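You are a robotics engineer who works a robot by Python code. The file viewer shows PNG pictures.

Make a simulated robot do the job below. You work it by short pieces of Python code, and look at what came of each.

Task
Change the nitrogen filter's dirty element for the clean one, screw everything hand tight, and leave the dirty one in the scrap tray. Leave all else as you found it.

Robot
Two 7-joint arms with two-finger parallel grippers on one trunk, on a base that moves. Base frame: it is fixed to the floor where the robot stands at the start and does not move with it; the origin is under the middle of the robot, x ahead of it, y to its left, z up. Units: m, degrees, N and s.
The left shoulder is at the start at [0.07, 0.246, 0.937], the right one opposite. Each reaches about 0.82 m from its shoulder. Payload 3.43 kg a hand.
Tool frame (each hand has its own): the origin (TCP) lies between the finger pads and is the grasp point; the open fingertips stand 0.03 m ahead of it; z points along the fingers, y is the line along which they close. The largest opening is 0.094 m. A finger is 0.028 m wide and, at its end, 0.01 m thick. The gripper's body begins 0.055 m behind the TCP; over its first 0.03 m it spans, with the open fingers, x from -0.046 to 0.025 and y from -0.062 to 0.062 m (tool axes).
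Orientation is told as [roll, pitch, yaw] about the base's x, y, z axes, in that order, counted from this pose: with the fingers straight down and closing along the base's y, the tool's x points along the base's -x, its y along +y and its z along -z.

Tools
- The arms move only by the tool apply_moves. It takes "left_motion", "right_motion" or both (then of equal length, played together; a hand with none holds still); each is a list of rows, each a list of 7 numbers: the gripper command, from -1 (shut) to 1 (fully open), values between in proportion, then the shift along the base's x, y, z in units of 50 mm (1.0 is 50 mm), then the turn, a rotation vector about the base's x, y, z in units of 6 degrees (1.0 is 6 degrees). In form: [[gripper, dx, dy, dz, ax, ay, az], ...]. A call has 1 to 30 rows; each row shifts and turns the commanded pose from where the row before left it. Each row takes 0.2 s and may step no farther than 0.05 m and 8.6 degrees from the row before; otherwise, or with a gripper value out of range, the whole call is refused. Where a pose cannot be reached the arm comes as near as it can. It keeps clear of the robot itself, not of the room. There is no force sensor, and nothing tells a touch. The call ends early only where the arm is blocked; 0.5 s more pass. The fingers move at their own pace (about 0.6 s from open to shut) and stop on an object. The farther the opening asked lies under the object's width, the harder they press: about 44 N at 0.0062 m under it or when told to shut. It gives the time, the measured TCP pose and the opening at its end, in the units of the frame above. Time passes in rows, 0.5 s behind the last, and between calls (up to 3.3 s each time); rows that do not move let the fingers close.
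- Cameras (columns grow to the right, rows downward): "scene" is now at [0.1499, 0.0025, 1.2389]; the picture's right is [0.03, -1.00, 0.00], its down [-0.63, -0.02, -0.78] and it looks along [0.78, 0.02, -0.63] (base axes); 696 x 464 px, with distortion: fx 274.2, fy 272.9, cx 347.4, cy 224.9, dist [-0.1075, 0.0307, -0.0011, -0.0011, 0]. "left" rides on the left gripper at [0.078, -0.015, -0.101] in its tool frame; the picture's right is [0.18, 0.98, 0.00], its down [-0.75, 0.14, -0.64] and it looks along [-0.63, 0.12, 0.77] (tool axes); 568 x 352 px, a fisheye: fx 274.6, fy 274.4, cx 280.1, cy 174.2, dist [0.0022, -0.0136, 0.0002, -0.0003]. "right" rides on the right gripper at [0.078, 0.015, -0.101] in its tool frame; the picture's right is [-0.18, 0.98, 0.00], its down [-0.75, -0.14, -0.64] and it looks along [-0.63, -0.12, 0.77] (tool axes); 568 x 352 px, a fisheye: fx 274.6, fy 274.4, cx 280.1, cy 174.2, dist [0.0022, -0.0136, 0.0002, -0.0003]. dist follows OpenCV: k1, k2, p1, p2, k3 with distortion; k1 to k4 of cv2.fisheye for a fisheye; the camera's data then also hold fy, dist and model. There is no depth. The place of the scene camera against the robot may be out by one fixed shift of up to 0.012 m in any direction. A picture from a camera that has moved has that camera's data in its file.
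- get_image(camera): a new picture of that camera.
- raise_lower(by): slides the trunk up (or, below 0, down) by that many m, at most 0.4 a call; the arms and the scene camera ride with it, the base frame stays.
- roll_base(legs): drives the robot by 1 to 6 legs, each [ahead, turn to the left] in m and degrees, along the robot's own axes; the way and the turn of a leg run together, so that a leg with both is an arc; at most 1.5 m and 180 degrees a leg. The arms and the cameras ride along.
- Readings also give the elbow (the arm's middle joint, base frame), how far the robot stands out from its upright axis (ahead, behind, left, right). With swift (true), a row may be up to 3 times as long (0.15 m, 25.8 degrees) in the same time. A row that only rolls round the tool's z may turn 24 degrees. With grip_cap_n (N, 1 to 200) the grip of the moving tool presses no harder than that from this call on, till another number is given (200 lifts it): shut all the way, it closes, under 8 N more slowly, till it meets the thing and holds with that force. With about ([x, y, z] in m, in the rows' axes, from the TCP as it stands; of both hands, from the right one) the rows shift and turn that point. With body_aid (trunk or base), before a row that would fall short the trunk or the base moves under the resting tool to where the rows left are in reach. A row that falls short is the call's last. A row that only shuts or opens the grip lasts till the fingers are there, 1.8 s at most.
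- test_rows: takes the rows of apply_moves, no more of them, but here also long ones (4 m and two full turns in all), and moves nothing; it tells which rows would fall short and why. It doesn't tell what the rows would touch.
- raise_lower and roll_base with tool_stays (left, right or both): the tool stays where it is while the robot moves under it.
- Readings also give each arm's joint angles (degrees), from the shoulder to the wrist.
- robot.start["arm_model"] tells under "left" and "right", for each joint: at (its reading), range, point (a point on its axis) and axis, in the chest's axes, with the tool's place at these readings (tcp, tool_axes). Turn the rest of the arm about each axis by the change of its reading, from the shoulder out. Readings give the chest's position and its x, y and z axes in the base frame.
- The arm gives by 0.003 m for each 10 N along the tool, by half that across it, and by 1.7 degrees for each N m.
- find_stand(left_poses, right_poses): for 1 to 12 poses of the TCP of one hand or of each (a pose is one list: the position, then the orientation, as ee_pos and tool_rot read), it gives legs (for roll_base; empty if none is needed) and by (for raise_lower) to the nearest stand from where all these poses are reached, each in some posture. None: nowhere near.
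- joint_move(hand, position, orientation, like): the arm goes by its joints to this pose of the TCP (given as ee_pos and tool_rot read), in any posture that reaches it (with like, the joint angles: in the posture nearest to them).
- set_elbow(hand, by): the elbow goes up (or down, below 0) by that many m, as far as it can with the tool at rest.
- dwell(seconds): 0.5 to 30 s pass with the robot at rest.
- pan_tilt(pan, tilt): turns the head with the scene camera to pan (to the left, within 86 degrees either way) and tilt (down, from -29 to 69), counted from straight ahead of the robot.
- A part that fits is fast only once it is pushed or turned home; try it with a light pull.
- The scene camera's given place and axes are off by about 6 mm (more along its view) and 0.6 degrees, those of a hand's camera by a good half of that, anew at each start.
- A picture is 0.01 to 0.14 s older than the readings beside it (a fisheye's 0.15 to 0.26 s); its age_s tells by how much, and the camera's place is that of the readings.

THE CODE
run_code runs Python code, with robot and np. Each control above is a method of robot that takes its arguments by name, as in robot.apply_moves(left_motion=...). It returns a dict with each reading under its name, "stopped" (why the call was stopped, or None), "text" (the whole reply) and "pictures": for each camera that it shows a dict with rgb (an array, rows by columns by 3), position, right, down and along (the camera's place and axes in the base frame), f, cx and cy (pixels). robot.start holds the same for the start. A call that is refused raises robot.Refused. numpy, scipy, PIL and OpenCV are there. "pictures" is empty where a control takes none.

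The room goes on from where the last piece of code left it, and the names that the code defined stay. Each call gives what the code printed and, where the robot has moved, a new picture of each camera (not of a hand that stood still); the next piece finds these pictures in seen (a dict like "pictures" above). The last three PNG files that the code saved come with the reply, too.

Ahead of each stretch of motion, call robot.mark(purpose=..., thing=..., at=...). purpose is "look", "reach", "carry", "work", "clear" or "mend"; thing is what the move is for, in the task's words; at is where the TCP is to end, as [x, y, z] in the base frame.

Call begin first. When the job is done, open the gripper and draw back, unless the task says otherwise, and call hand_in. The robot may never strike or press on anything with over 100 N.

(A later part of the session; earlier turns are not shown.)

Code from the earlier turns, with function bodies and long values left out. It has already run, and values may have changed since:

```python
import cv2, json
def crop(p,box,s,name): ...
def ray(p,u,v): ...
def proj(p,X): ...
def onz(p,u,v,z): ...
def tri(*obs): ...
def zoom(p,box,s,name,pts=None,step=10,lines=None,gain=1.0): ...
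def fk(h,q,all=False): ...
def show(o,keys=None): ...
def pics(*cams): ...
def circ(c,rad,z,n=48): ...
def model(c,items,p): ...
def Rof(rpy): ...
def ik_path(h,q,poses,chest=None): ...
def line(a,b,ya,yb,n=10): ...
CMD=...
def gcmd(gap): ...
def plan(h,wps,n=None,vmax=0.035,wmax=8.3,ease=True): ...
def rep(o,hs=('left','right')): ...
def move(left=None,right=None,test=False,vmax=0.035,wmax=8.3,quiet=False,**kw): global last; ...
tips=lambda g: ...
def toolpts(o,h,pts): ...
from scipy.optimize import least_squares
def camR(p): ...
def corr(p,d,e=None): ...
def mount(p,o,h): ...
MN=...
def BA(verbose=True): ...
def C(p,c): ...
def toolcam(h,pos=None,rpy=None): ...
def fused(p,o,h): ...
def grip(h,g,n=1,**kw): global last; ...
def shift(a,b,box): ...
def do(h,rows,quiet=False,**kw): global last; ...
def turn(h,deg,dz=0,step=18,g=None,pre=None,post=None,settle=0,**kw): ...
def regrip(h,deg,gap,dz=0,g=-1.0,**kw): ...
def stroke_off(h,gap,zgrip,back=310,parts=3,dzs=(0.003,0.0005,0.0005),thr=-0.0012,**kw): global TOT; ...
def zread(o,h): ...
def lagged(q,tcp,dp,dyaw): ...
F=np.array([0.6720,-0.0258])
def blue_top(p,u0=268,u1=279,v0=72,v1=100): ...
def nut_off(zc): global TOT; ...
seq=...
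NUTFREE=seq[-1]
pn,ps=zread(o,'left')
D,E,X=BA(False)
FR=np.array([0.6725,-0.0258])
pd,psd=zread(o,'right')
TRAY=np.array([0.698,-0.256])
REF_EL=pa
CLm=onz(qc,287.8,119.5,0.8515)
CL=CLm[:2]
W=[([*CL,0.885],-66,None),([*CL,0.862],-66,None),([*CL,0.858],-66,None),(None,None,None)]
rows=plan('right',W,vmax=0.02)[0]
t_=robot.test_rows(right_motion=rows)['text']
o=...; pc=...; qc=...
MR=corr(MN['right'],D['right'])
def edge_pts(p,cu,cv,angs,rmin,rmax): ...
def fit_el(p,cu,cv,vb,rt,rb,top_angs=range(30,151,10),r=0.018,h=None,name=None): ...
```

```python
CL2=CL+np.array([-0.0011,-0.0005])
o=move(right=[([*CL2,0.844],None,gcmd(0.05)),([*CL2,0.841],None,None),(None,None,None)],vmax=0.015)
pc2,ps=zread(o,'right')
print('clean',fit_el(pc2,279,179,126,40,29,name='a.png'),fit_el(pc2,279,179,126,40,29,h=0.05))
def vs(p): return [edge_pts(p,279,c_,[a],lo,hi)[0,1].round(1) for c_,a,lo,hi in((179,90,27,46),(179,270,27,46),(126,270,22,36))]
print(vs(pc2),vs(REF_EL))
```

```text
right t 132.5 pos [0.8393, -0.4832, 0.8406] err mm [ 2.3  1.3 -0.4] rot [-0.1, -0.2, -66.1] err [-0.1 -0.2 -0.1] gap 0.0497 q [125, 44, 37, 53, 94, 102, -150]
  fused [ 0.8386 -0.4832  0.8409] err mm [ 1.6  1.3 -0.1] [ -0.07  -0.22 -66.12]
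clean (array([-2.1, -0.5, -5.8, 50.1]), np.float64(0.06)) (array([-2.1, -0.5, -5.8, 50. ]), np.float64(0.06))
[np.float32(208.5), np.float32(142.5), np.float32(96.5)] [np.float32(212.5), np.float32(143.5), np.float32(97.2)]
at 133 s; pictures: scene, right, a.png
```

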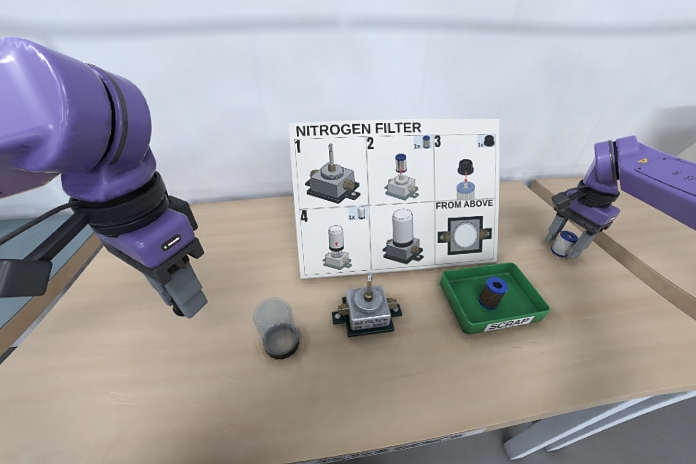

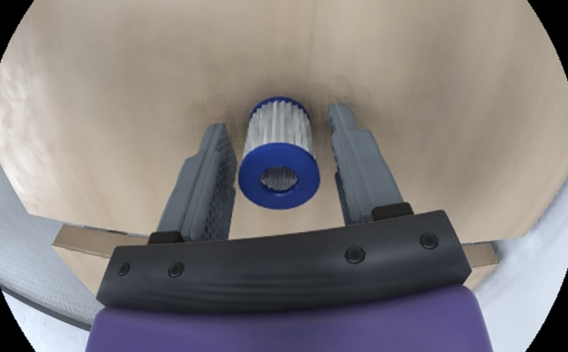

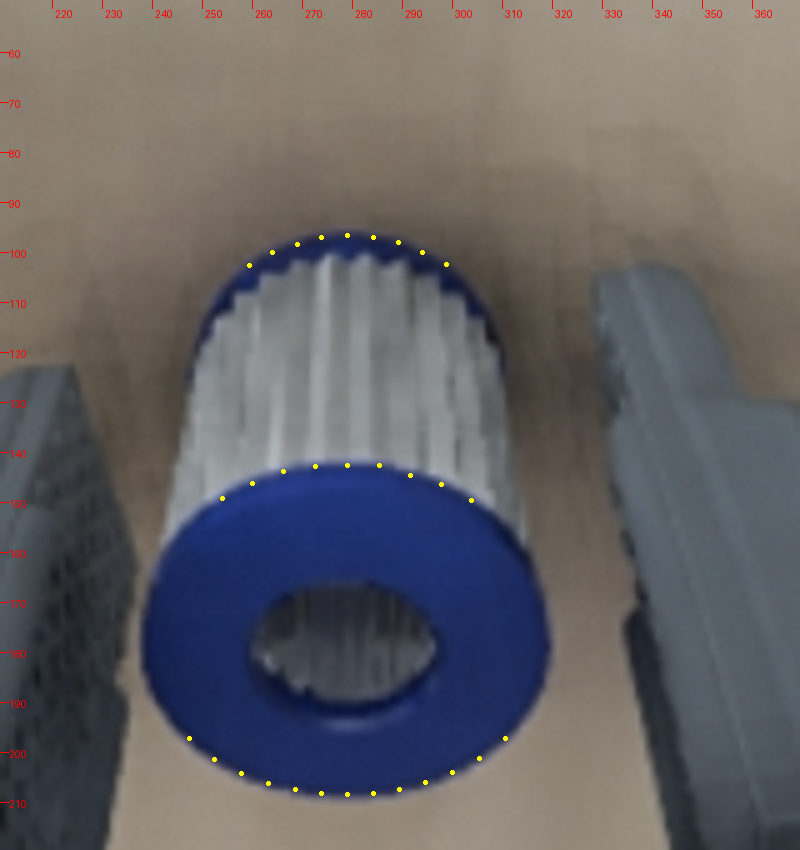

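```python
o=grip('right',-1.0,grip_cap_n=22)
pc3,ps=zread(o,'right');print(vs(pc3))
robot.mark(purpose='carry',thing='clean element',at=[*FR,0.889])
W=[([*CL2,0.865],None,None),([0.815,-0.465,0.915],None,None),([0.72,-0.33,0.96],-58,None),([0.678,-0.06,0.978],-50,None),([*FR,0.972],None,None),([*FR,0.968],None,None),(None,None,None)]
rows=plan('right',W,vmax=0.032)[0];t_=robot.test_rows(right_motion=rows)['text'];print(len(rows),t_)
if 'every' in t_ and 0.03<o['right_finger_gap']<0.04:
    o=move(right=W,vmax=0.032)
    pc4,ps=zread(o,'right');print(vs(pc4));qc=C(fused(pc4,o,'right')[0],'right')
    S7=pics()
    zoom(pc4,(210,10,370,220),5,'a.png',lines=model(F,[(0.0228,0.8475)],qc))
    zoom(S7['scene'],(335,220,410,320),10,'b.png')
```

```text
right t 133.8 pos [0.8388, -0.4833, 0.8405] err mm [ 1.8  1.2 -0.5] rot [-0.1, -0.2, -66.1] err [-0.1 -0.2 -0.1] gap 0.035 q [125, 44, 37, 53, 94, 102, -150]
  fused [ 0.8381 -0.4833  0.8408] err mm [ 1.1  1.1 -0.2] [ -0.07  -0.21 -66.12]
[np.float32(210.0), np.float32(143.8), np.float32(97.2)]
22 every row is in reach
right t 138.4 pos [0.6747, -0.0255, 0.9707] err mm [2.2 0.3 2.7] rot [0.0, -0.2, -50.2] err [ 0.  -0.2 -0.2] gap 0.035 q [143, 17, 65, 91, 107, 105, -102]
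  fused [ 0.6742 -0.0256  0.9703] err mm [1.7 0.2 2.3] [ 1.000e-02 -2.100e-01 -5.017e+01]
[np.float32(210.5), np.float32(144.0), np.float32(96.8)]
at 138 s; pictures: scene, right, a.png, b.png
```

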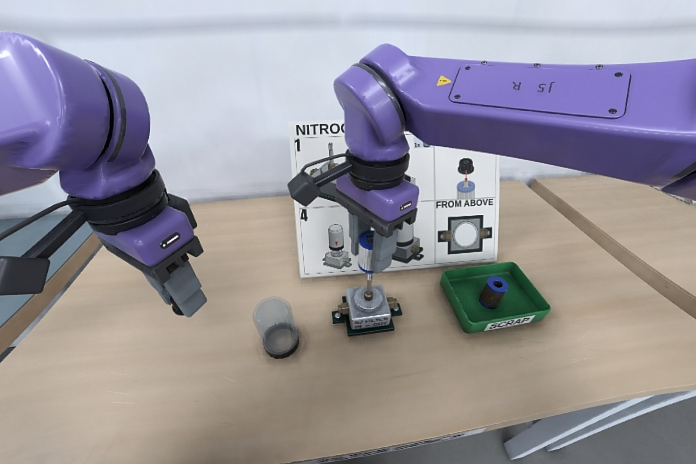

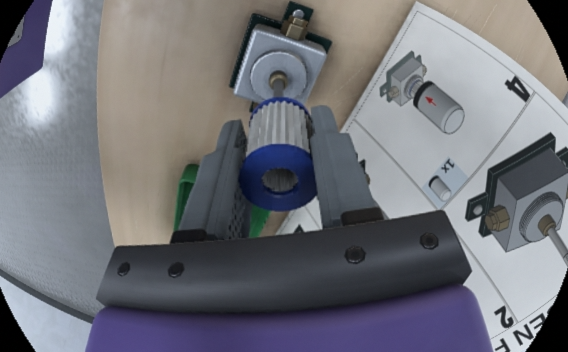

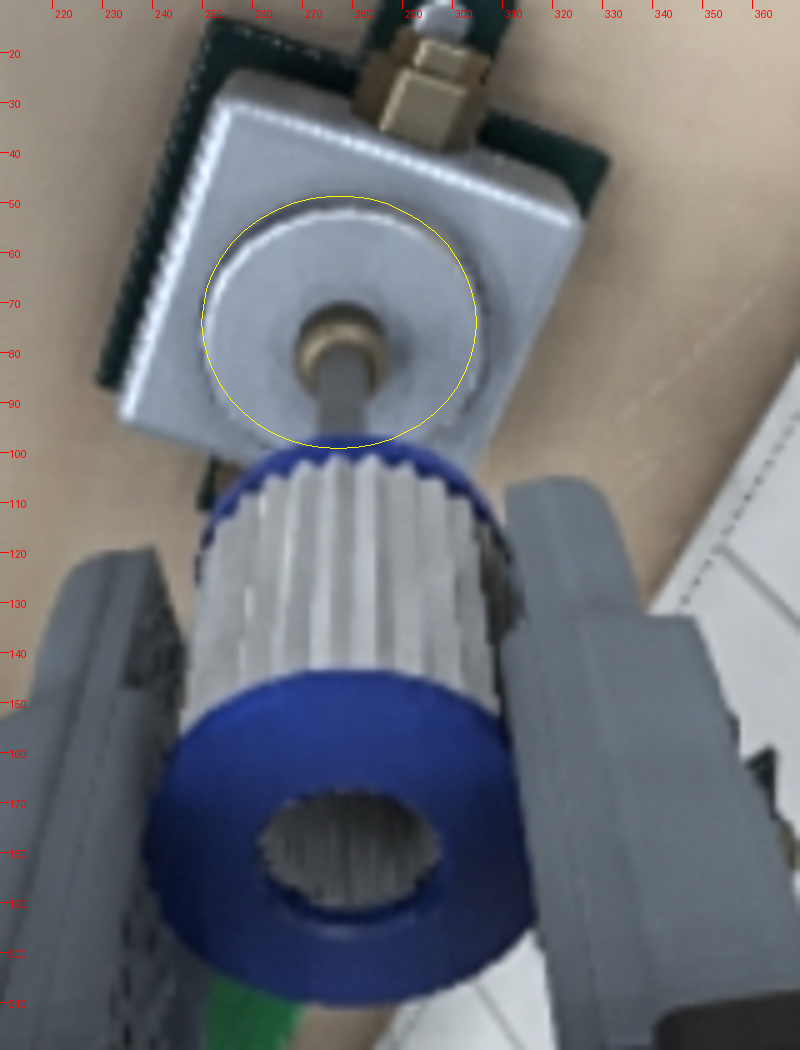

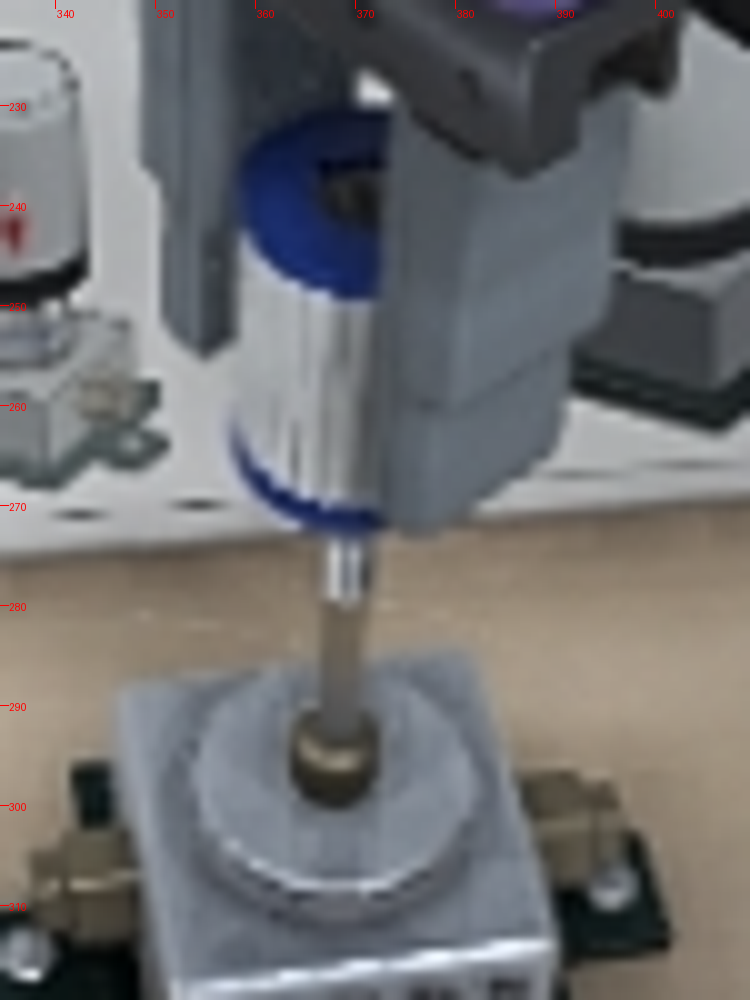

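```python
CMD['right']['p']=np.array([0.6742,-0.0256,0.9703]);CMD['right']['rpy']=np.array([0,-0.2,-50.2])
G=np.array([0.6728,-0.0262]);RP=[0.05,0.2,-49.7]
o=move(right=[([*G,0.96],RP,None),([*G,0.945],RP,None),([*G,0.912],RP,None),([*G,0.9075],RP,None),(None,None,None)],vmax=0.012)
pc5,ps=zread(o,'right');print(vs(pc5),shift(REF_EL,pc5,(225,15,350,92)),shift(REF_EL,pc5,(410,30,520,190)))
zoom(pc5,(210,30,370,220),5,'a.png');zoom(REF_EL,(210,30,370,220),5,'b.png')
```

```text
right t 140.5 pos [0.6732, -0.0258, 0.9054] err mm [ 0.4  0.4 -2.1] rot [0.3, 0.1, -49.7] err [ 0.2 -0.1  0. ] gap 0.035 q [139, 19, 63, 99, 106, 94, -94]
  fused [ 0.6719 -0.0266  0.9052] err mm [-0.9 -0.4 -2.3] [  0.28   0.08 -49.72]
[np.float32(210.2), np.float32(144.0), np.float32(97.0)] (array([ 0.95, -0.12]), np.float32(4.22)) (array([-1.18, -0.81]), np.float32(6.98))
at 141 s; pictures: scene, right, a.png, b.png
```

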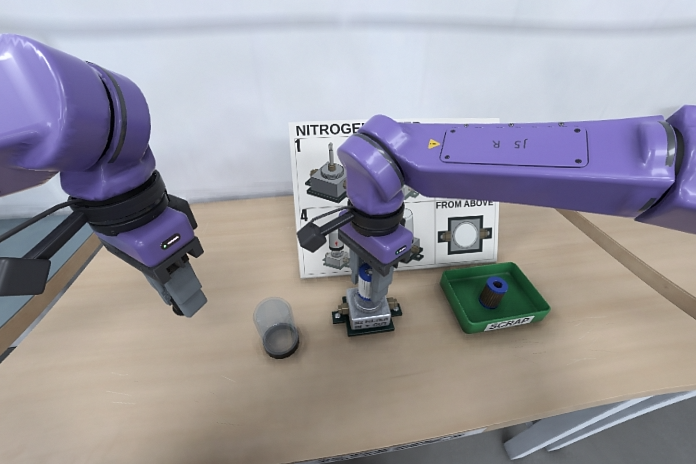

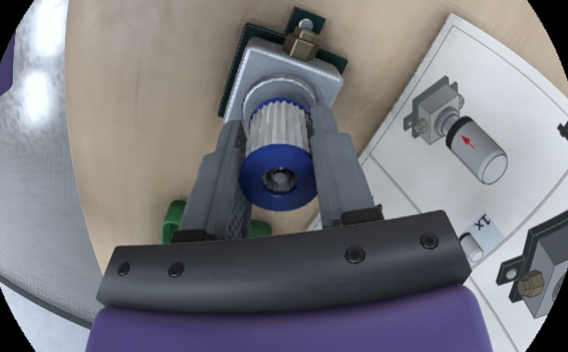

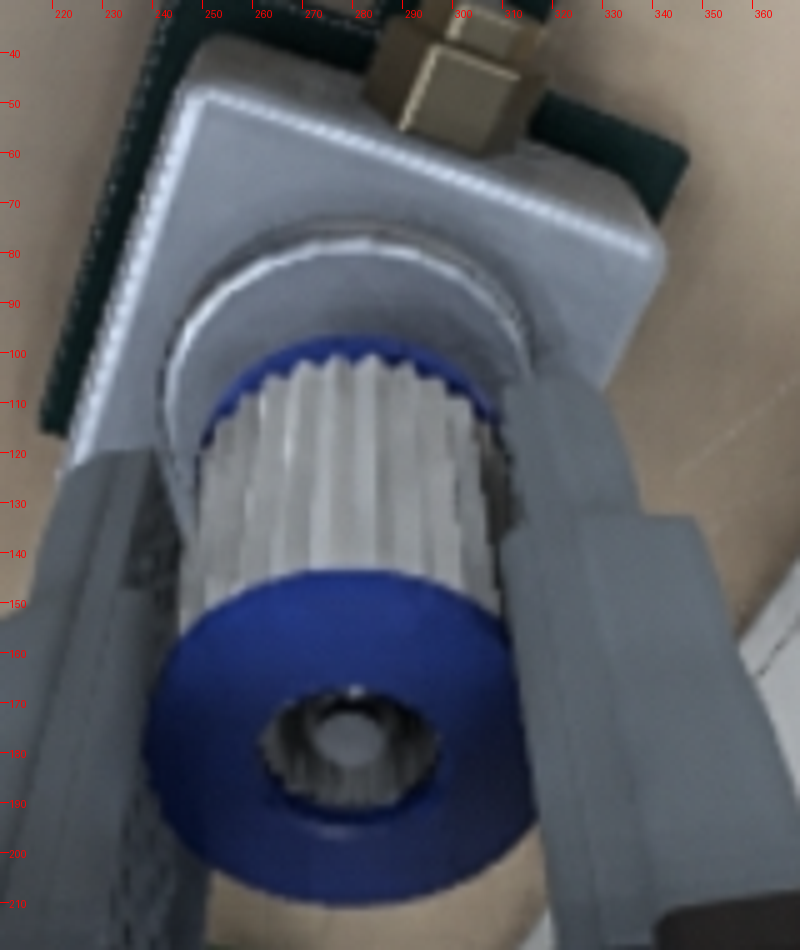

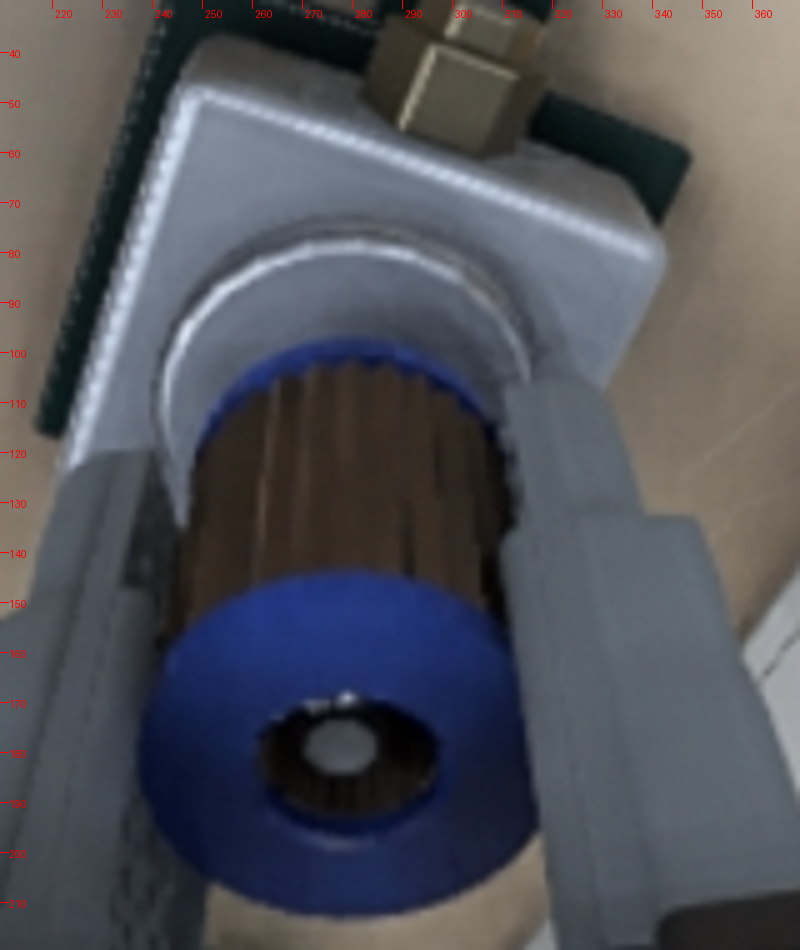

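```python
robot.mark(purpose='work',thing='clean element',at=[*G,0.889])
o=move(right=[([*G,0.8915],RP,None),([*G,0.8875],RP,None),(None,None,None)],vmax=0.004)
pc6,ps=zread(o,'right');print(vs(pc6),shift(pd,pc6,(225,15,350,92)))
zoom(pc6,(210,50,370,220),5,'a.png');zoom(pd,(210,50,370,220),5,'b.png')
```

```text
right t 141.9 pos [0.6728, -0.0261, 0.8914] err mm [0.  0.1 3.9] rot [0.3, 0.1, -49.7] err [ 0.2 -0.1  0. ] gap 0.035 q [137, 19, 63, 100, 106, 92, -92]
  fused [ 0.6716 -0.0258  0.8913] err mm [-1.2  0.4  3.8] [  0.34   0.11 -49.72]
[np.float32(211.0), np.float32(144.0), np.float32(97.2)] (array([0.51, 1.05]), np.float32(9.66))
at 142 s; pictures: scene, right, a.png, b.png
```

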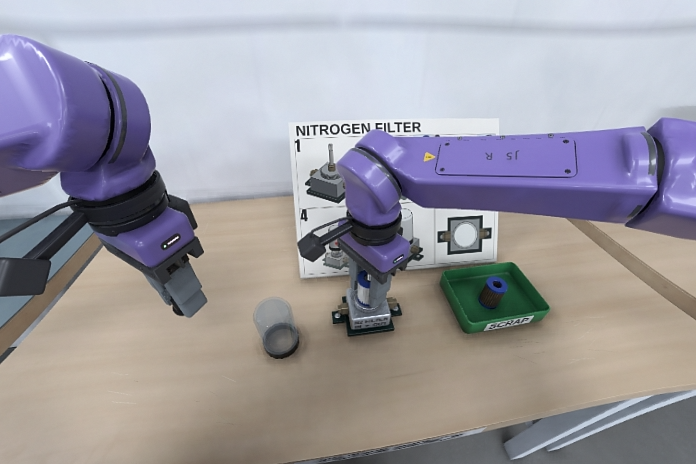

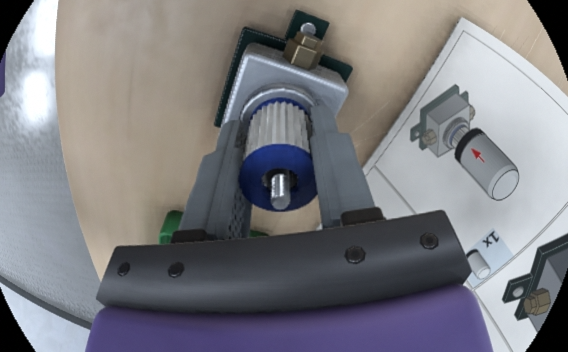

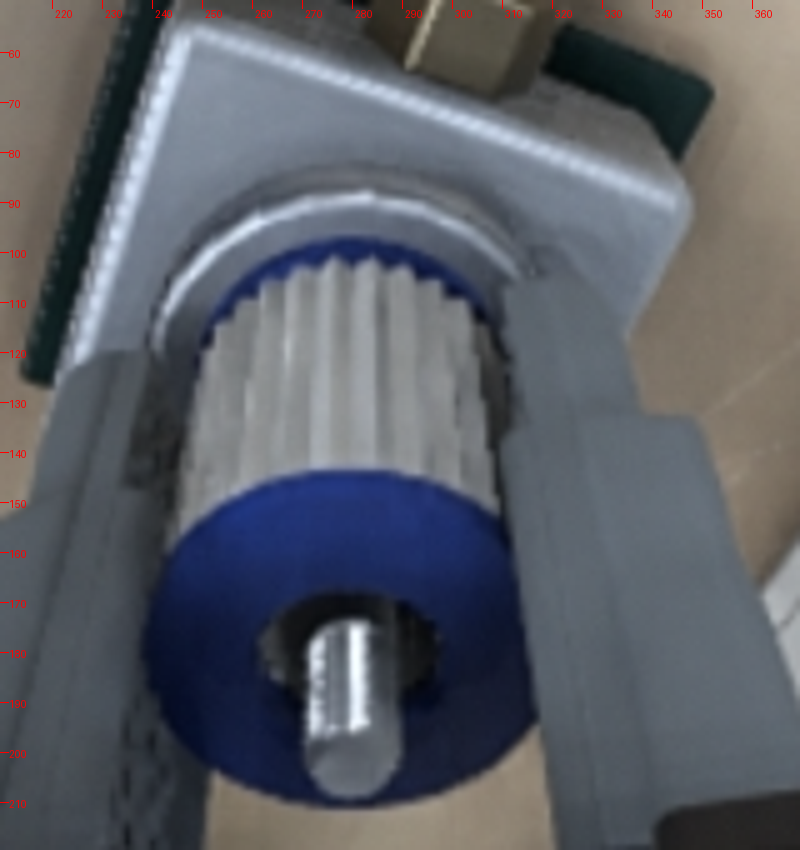

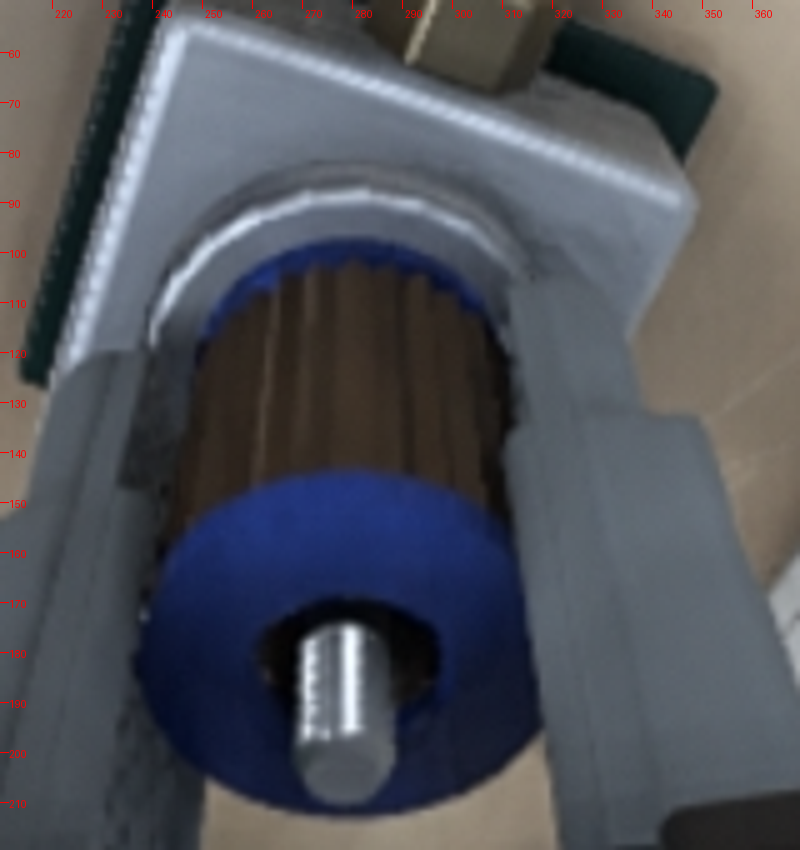

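```python
robot.mark(purpose='clear',thing='clean element',at=[0.62,-0.27,1.03])
o=grip('right',gcmd(0.058))
o=move(right=[([*G,0.955],RP,None)],vmax=0.025,quiet=True)
robot.mark(purpose='carry',thing='nitrogen filter nut',at=[*F,0.94])
WR=[([0.668,-0.07,0.985],-46,1.0),([0.62,-0.27,1.03],-22,None),(None,None,None),(None,None,None),(None,None,None)]
WL=[([0.59,0.18,0.985],-18,None),([0.66,0.01,0.98],34,None),([*F,0.971],40,None),([*F,0.968],40,None),(None,None,None)]
move(WL,WR,test=True,vmax=0.03)
n=max(len(plan('left',WL,vmax=0.03)[0]),len(plan('right',WR,vmax=0.03)[0]))
rl,rr=plan('left',WL,n,vmax=0.03)[0],plan('right',WR,n,vmax=0.03)[0]
pl=CMD['left']['p']+np.cumsum(np.array(rl)[:,1:4],0)*.05;pr=CMD['right']['p']+np.cumsum(np.array(rr)[:,1:4],0)*.05
print(np.linalg.norm((pl-pr)[:,:2],axis=1).round(3))
t_=robot.test_rows(left_motion=rl,right_motion=rr)['text']
if 'every' in t_ and np.linalg.norm((pl-pr)[:,:2],axis=1).min()>0.205:
    o=move(WL,WR,vmax=0.03)
    pn2,ps=zread(o,'left');print(shift(pn,pn2,(215,5,335,70)))
    zoom(pn2,(200,20,350,190),5,'a.png',gain=1.6);zoom(pn,(200,20,350,190),5,'b.png',gain=1.6)
    zoom(pics('right')['right'],(440,0,560,75),9,'c.png',gain=1.3)
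```

```text
right t 142.6 pos [0.6721, -0.0249, 0.8869] err mm [-0.7  1.3 -0.6] rot [0.0, 0.4, -49.7] err [-0.1  0.2  0. ] gap 0.0579 q [137, 19, 63, 100, 106, 92, -92]
13 rows every row is in reach
[0.242 0.239 0.239 0.24  0.241 0.244 0.248 0.252 0.257 0.266 0.25  0.25
 0.25 ]
left t 146.9 pos [0.6717, -0.0246, 0.9662] err mm [-0.3  1.2 -1.8] rot [0.4, -0.3, 39.6] err [ 0.4 -0.3 -0.4] gap 0.0254 q [149, 5, 58, 85, 2, -99, 127]
right t 146.9 pos [0.6192, -0.2687, 1.0294] err mm [-0.8  1.3 -0.6] rot [0.1, -0.1, -21.8] err [ 0.1 -0.1  0.2] gap 0.094 q [163, 56, 54, 107, 81, 136, -165]
  fused [ 0.6719 -0.0244  0.9666] err mm [-0.1  1.4 -1.4] [ 0.4 -0.2 39.7]
(array([-0.06, -0.32]), np.float32(14.26))
at 147 s; pictures: scene, right, left, a.png, b.png, c.png
```

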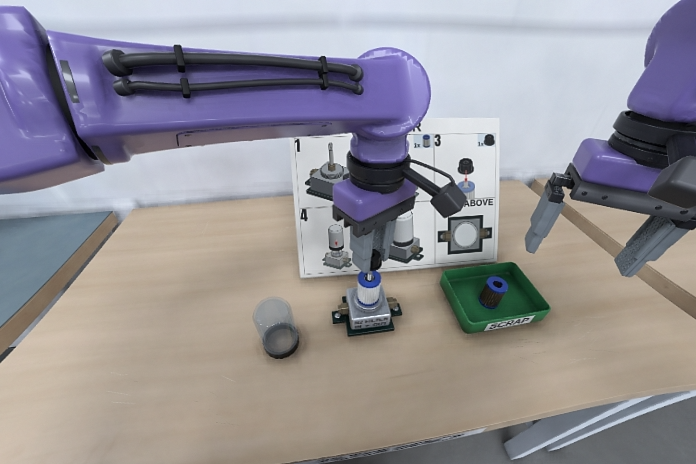

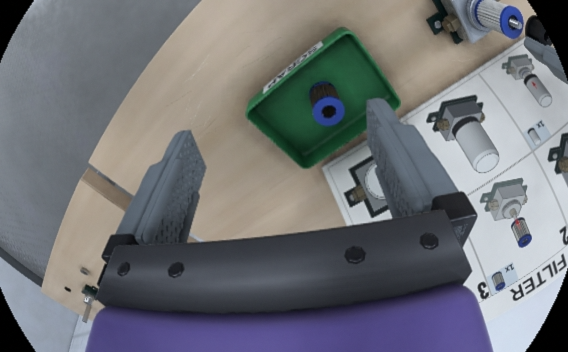

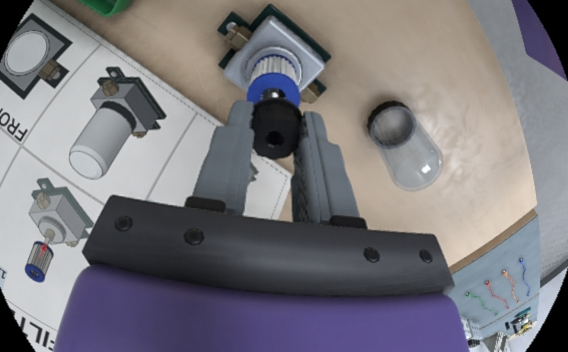

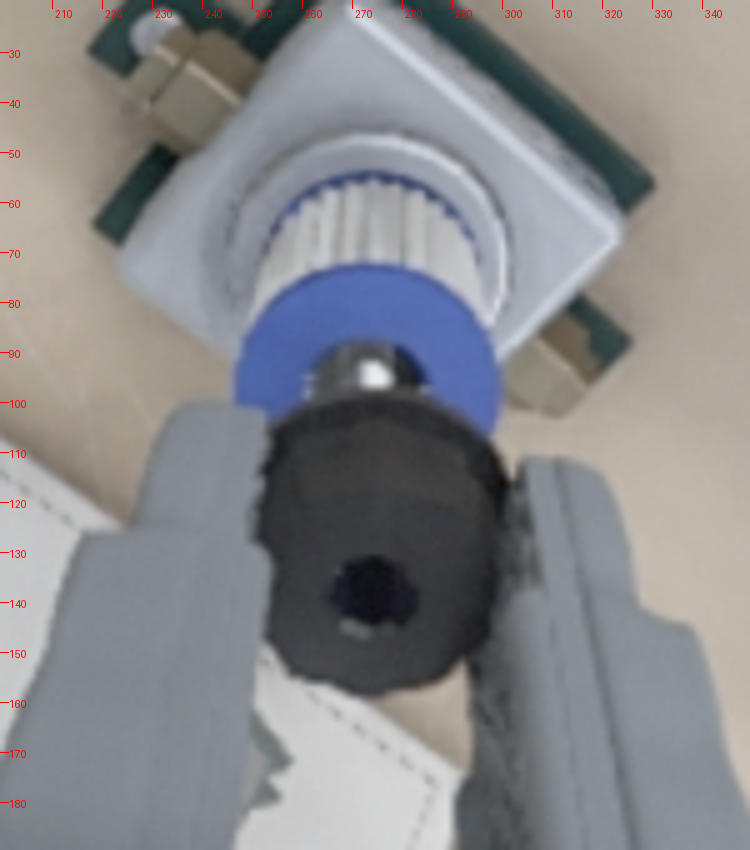

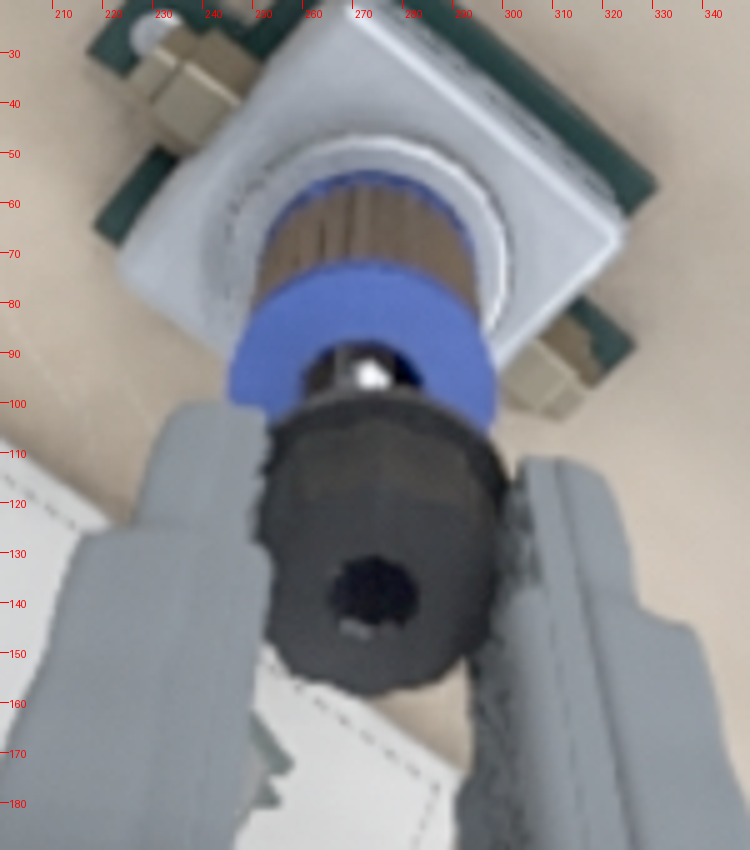

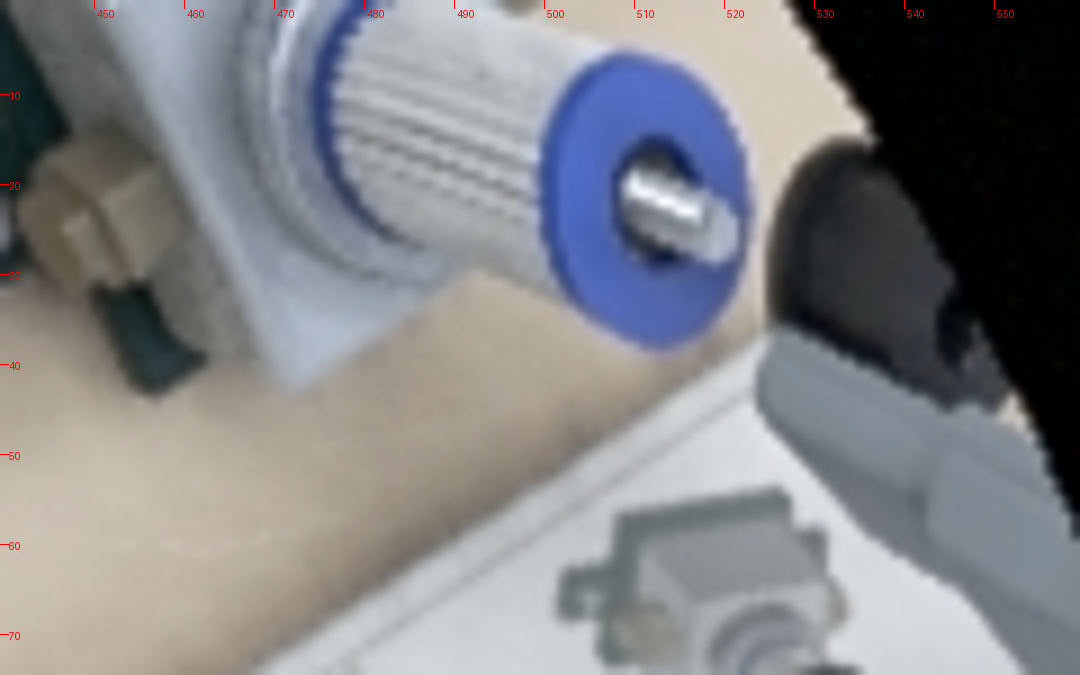

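```python
robot.mark(purpose='work',thing='nitrogen filter nut',at=[*F,0.935])
F2=F+[0.0002,-0.0005]
o=move([([*F2,0.953],40,None),([*F2,0.9435],40,None),(None,None,None)],vmax=0.005)
p_,ps=zread(o,'left');print(blue_top(p_),blue_top(NUTFREE))
if ps[2]<0.945:
    o=move([([*F2,0.9372],40,None),(None,None,None)],vmax=0.003)
    p_,ps=zread(o,'left');print(blue_top(p_))
zoom(p_,(200,40,350,190),5,'a.png',gain=1.6)
```

```text
left t 148.5 pos [0.6712, -0.0265, 0.9456] err mm [-1.  -0.2  2.1] rot [0.1, -0.2, 39.5] err [ 0.1 -0.2 -0.5] gap 0.0254 q [147, 6, 58, 88, -2, -95, 127]
  fused [ 0.671  -0.0257  0.9455] err mm [-1.2  0.6  2. ] [ 0.2  -0.12 39.54]
85.316 84.61911764705883
at 148 s; pictures: scene, left, a.png
```

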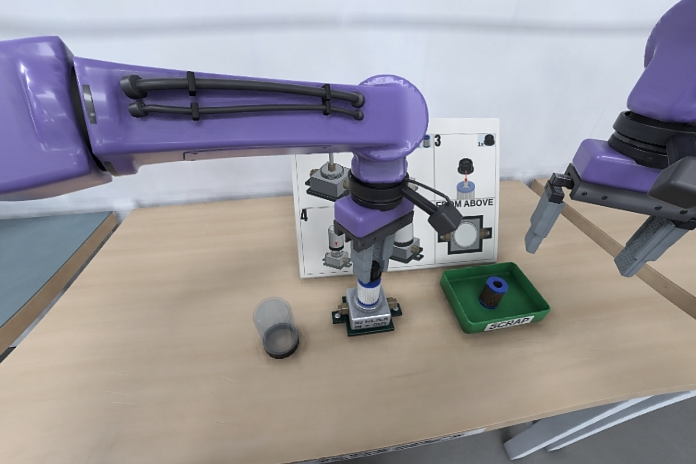

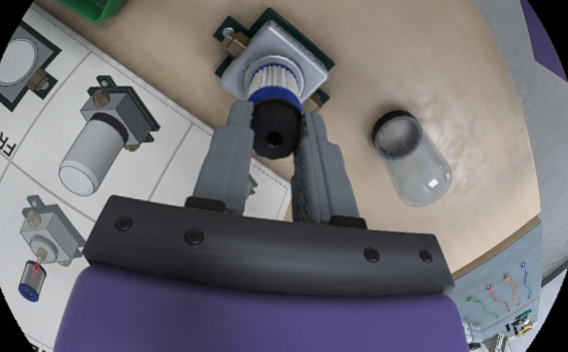

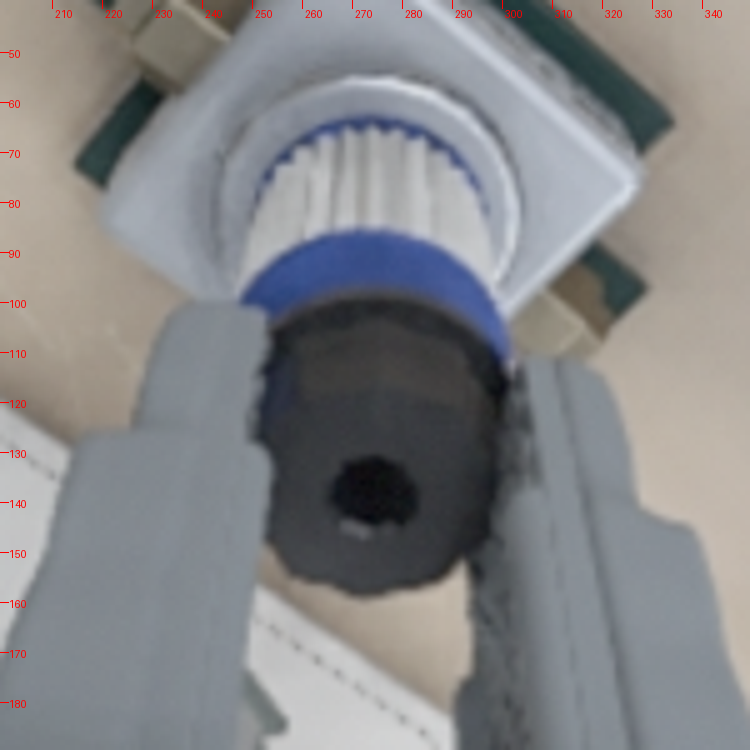

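```python
o=move([([*F2,0.9365],40,None),(None,None,None)],vmax=0.004)
p_,ps=zread(o,'left');print(blue_top(p_))
zoom(p_,(200,40,350,190),5,'a.png',gain=1.6)
```

```text
left t 149.2 pos [0.6707, -0.0262, 0.9454] err mm [-1.5  0.1  8.9] rot [-0.5, -0.4, 39.8] err [-0.5 -0.4 -0.2] gap 0.0254 q [148, 6, 58, 88, -3, -94, 126]
  fused [ 0.6702 -0.0253  0.9451] err mm [-2.   1.   8.6] [-0.49 -0.4  39.74]
86.82386363636364
at 149 s; pictures: scene, a.png
```

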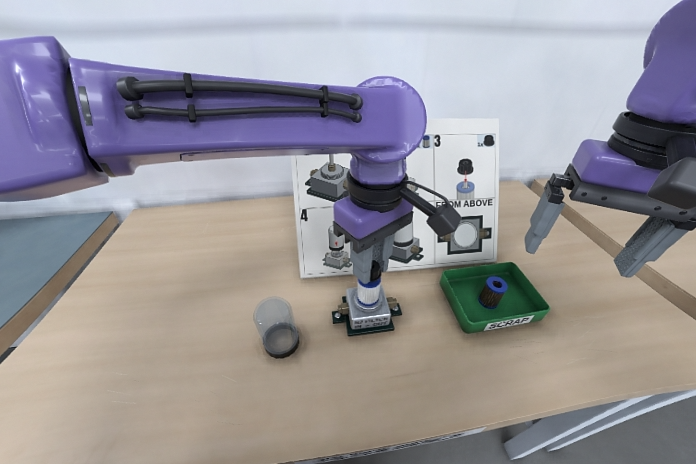

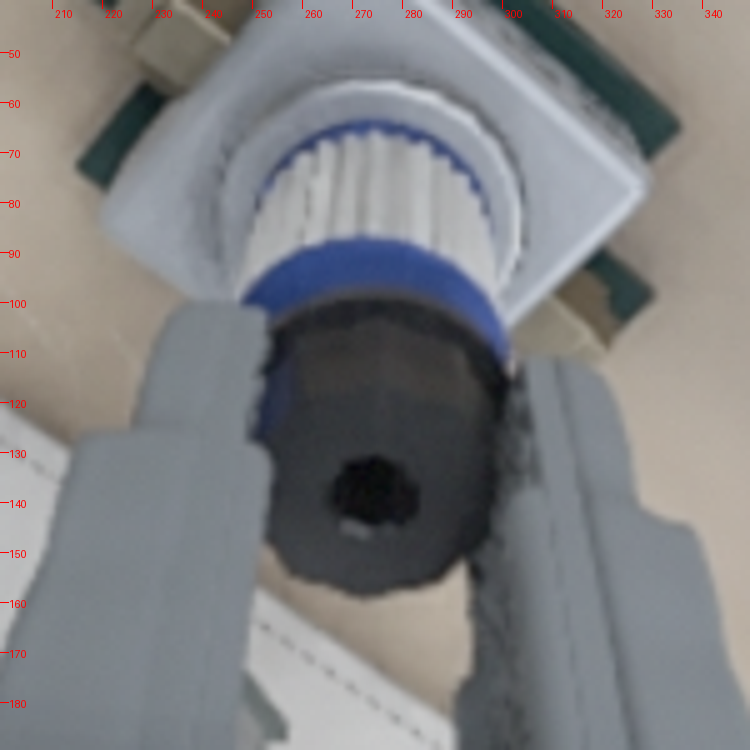

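```python
pstuck=p_
robot.mark(purpose='mend',thing='nitrogen filter nut',at=[*F2,0.9445])
o=move([([*F2,0.9455],40,None),(None,None,None)],vmax=0.005)
p_,ps=zread(o,'left');print(blue_top(p_))
for q in (pstuck,p_): print(shift(NUTFREE,q,(215,20,335,85)),shift(NUTFREE,q,(250,120,298,165)))
zoom(p_,(210,10,345,170),6,'a.png',gain=1.6);zoom(NUTFREE,(210,10,345,170),6,'b.png',gain=1.6)
zoom(pics('right')['right'],(480,0,560,60),12,'c.png',gain=1.6)
```

```text
left t 150.0 pos [0.6709, -0.0262, 0.9456] err mm [-1.3  0.1  0.1] rot [0.0, -0.3, 39.7] err [ 0.  -0.3 -0.3] gap 0.0254 q [148, 6, 57, 88, -2, -95, 126]
  fused [ 0.6706 -0.025   0.945 ] err mm [-1.6  1.3 -0.5] [ 2.000e-02 -2.000e-01  3.971e+01]
86.8534090909091
(array([-0.91,  1.79]), np.float32(19.78)) (array([0.01, 0.47]), np.float32(1.15))
(array([-1.25,  1.82]), np.float32(19.65)) (array([0.02, 0.59]), np.float32(0.73))
at 150 s; pictures: scene, a.png, b.png, c.png
```

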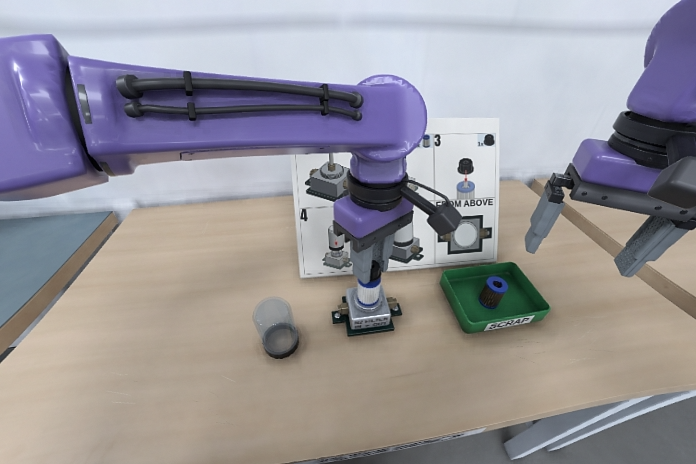

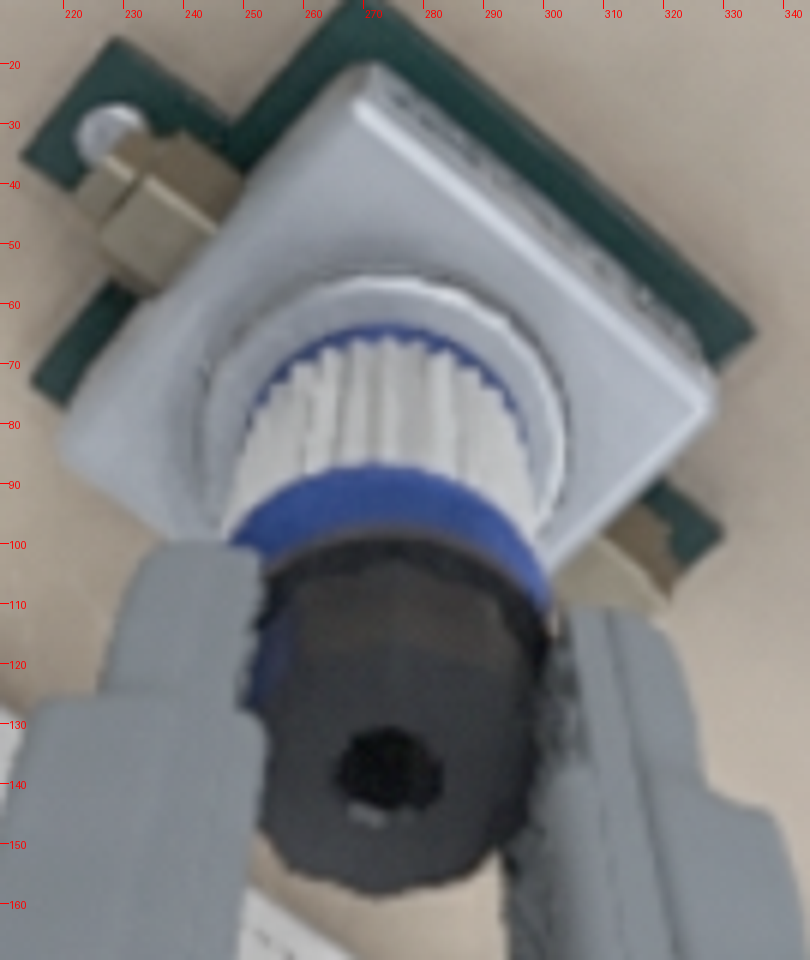

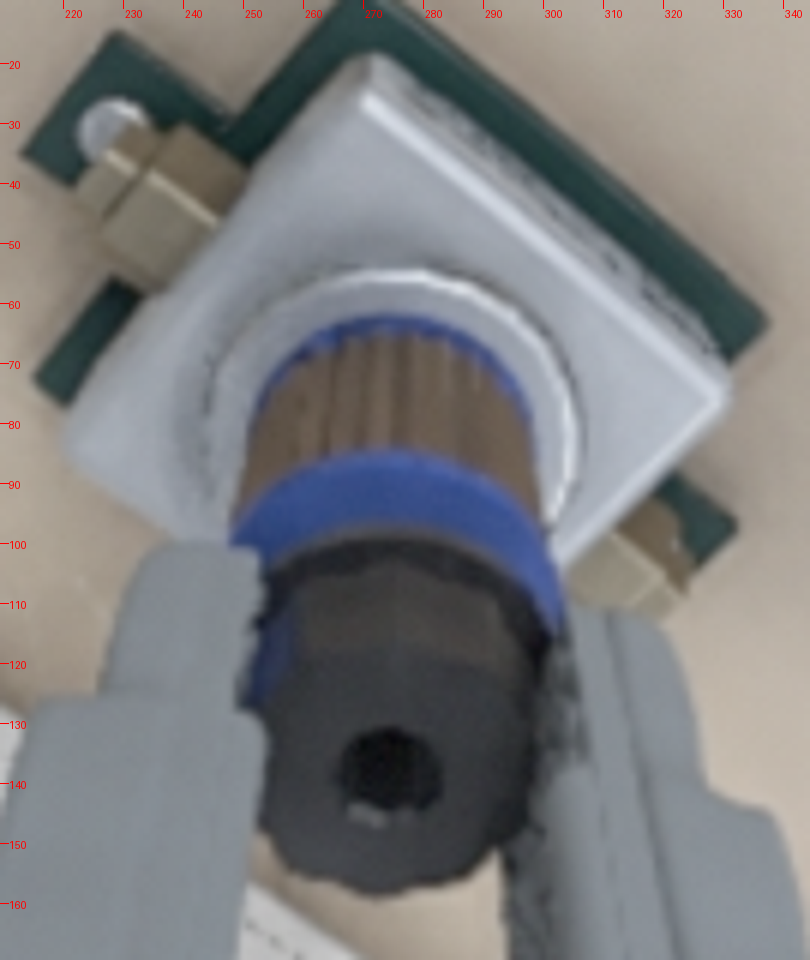

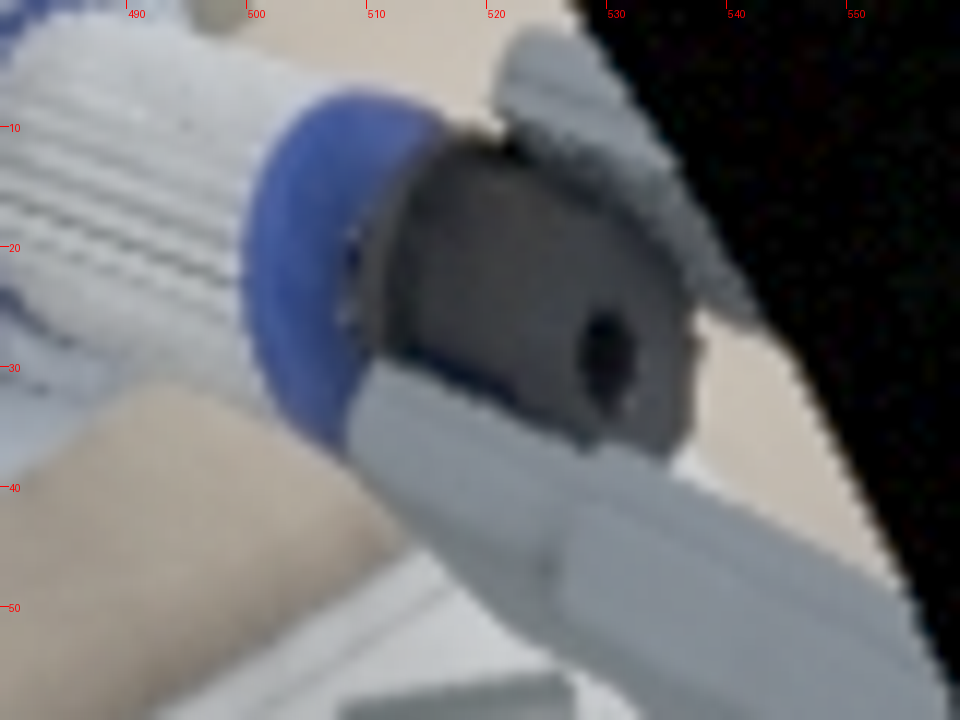

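```python
F3=F2+[0.0019,0.0010]
o=move([([*F2,0.948],40,None),([*F3,0.948],40,None),([*F3,0.9465],40,None),(None,None,None)],vmax=0.003)
p_,ps=zread(o,'left');print(blue_top(p_),shift(NUTFREE,p_,(215,20,335,85)))
zoom(p_,(210,10,345,170),6,'a.png',gain=1.6)
```

```text
left t 150.9 pos [0.6742, -0.0245, 0.9465] err mm [0.1 0.8 0. ] rot [0.1, -0.3, 39.7] err [ 0.1 -0.3 -0.3] gap 0.0254 q [148, 6, 57, 87, -2, -95, 126]
  fused [ 0.6737 -0.024   0.9471] err mm [-0.4  1.3  0.6] [ 0.11 -0.25 39.72]
81.09398496240601 (array([-0.76, -3.09]), np.float32(23.15))
at 151 s; pictures: scene, left, a.png
```

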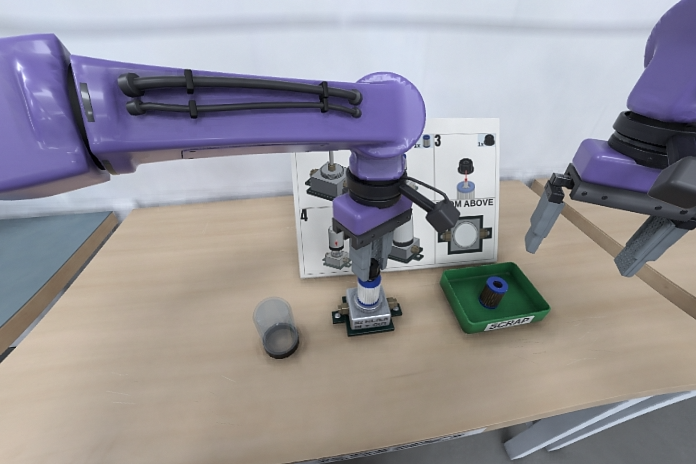

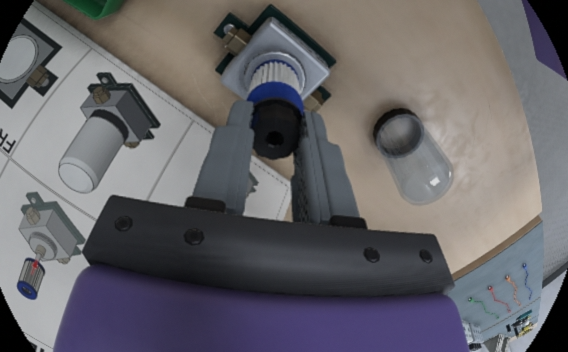

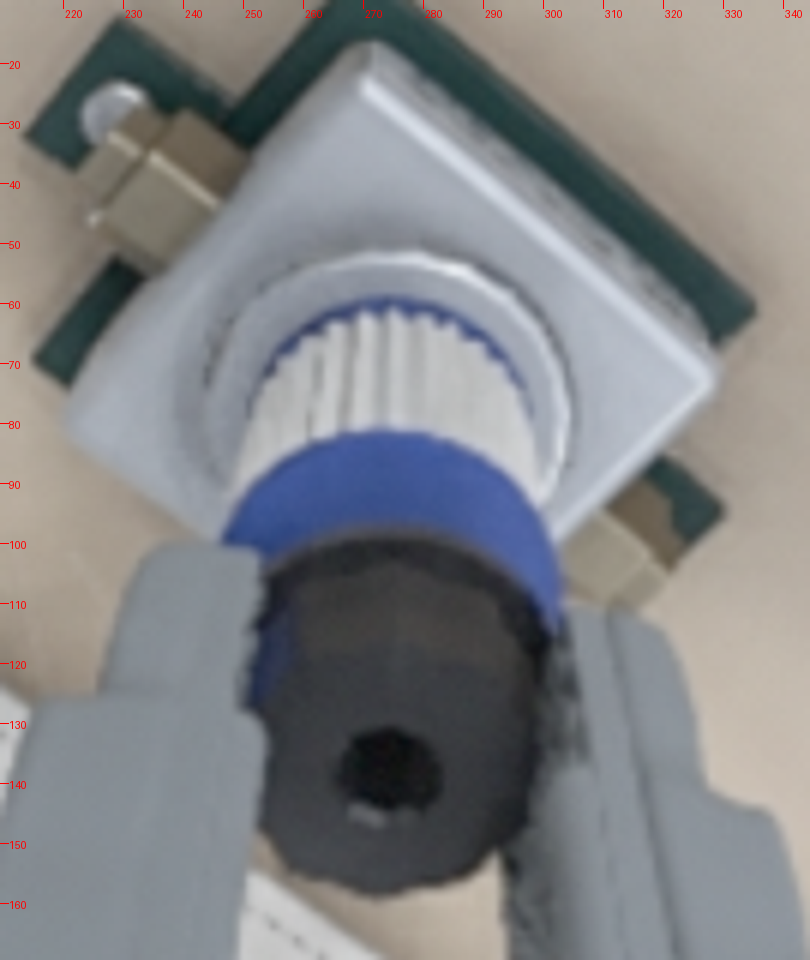

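```python
ML=corr(MN['left'],D['left'])
def boss(p,ztcp,name=None,r=0.0218,zb=0.8475):
    g_=cv2.GaussianBlur(cv2.cvtColor(p['rgb'],cv2.COLOR_RGB2GRAY).astype(np.float32),(0,0),0.6);z=ztcp-zb;c=np.zeros(2)
    for it in range(2):
        pts=[]
        for t in np.radians(np.arange(-85,86,10)):
            rr=np.arange(r-0.0028,r+0.0028,0.0001);Pw=np.stack([c[0]+rr*np.cos(t),c[1]+rr*np.sin(t),np.full(len(rr),z)],1);uv=proj(ML,Pw).astype(np.float32)
            s_=cv2.remap(g_,uv[None,:,0].copy(),uv[None,:,1].copy(),cv2.INTER_CUBIC)[0];pts.append(Pw[np.argmin(np.gradient(s_))])
        pts=np.array(pts);S=least_squares(lambda x:(np.hypot(pts[:,0]-x[0],pts[:,1]-x[1])-r-0.0006)*1e3,c,loss='soft_l1',f_scale=0.2,x_scale=1e-3);c=S.x
    if name: zoom(p,(210,10,345,170),6,name,pts=proj(ML,pts))
    return (c*1e3).round(2),np.abs(S.fun).mean().round(2)
print('engaged',boss(seq[0],0.9378),boss(seq[1],0.9385,'b.png'),'free',boss(NUTFREE,0.9426))
print('pn',boss(pn,0.9667),'stuck',boss(pstuck,0.9452),'now',boss(p_,0.9469,'a.png'))
```

```text
engaged (array([ 1.77, -0.23]), np.float64(0.35)) (array([2.69, 0.79]), np.float64(0.48)) free (array([ 1.1 , -0.46]), np.float64(0.31))
pn (array([ 0.51, -1.86]), np.float64(0.28)) stuck (array([-0.92, -0.94]), np.float64(0.23)) now (array([ 2.22, -1.14]), np.float64(0.24))
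at 151 s; pictures: b.png, a.png
```

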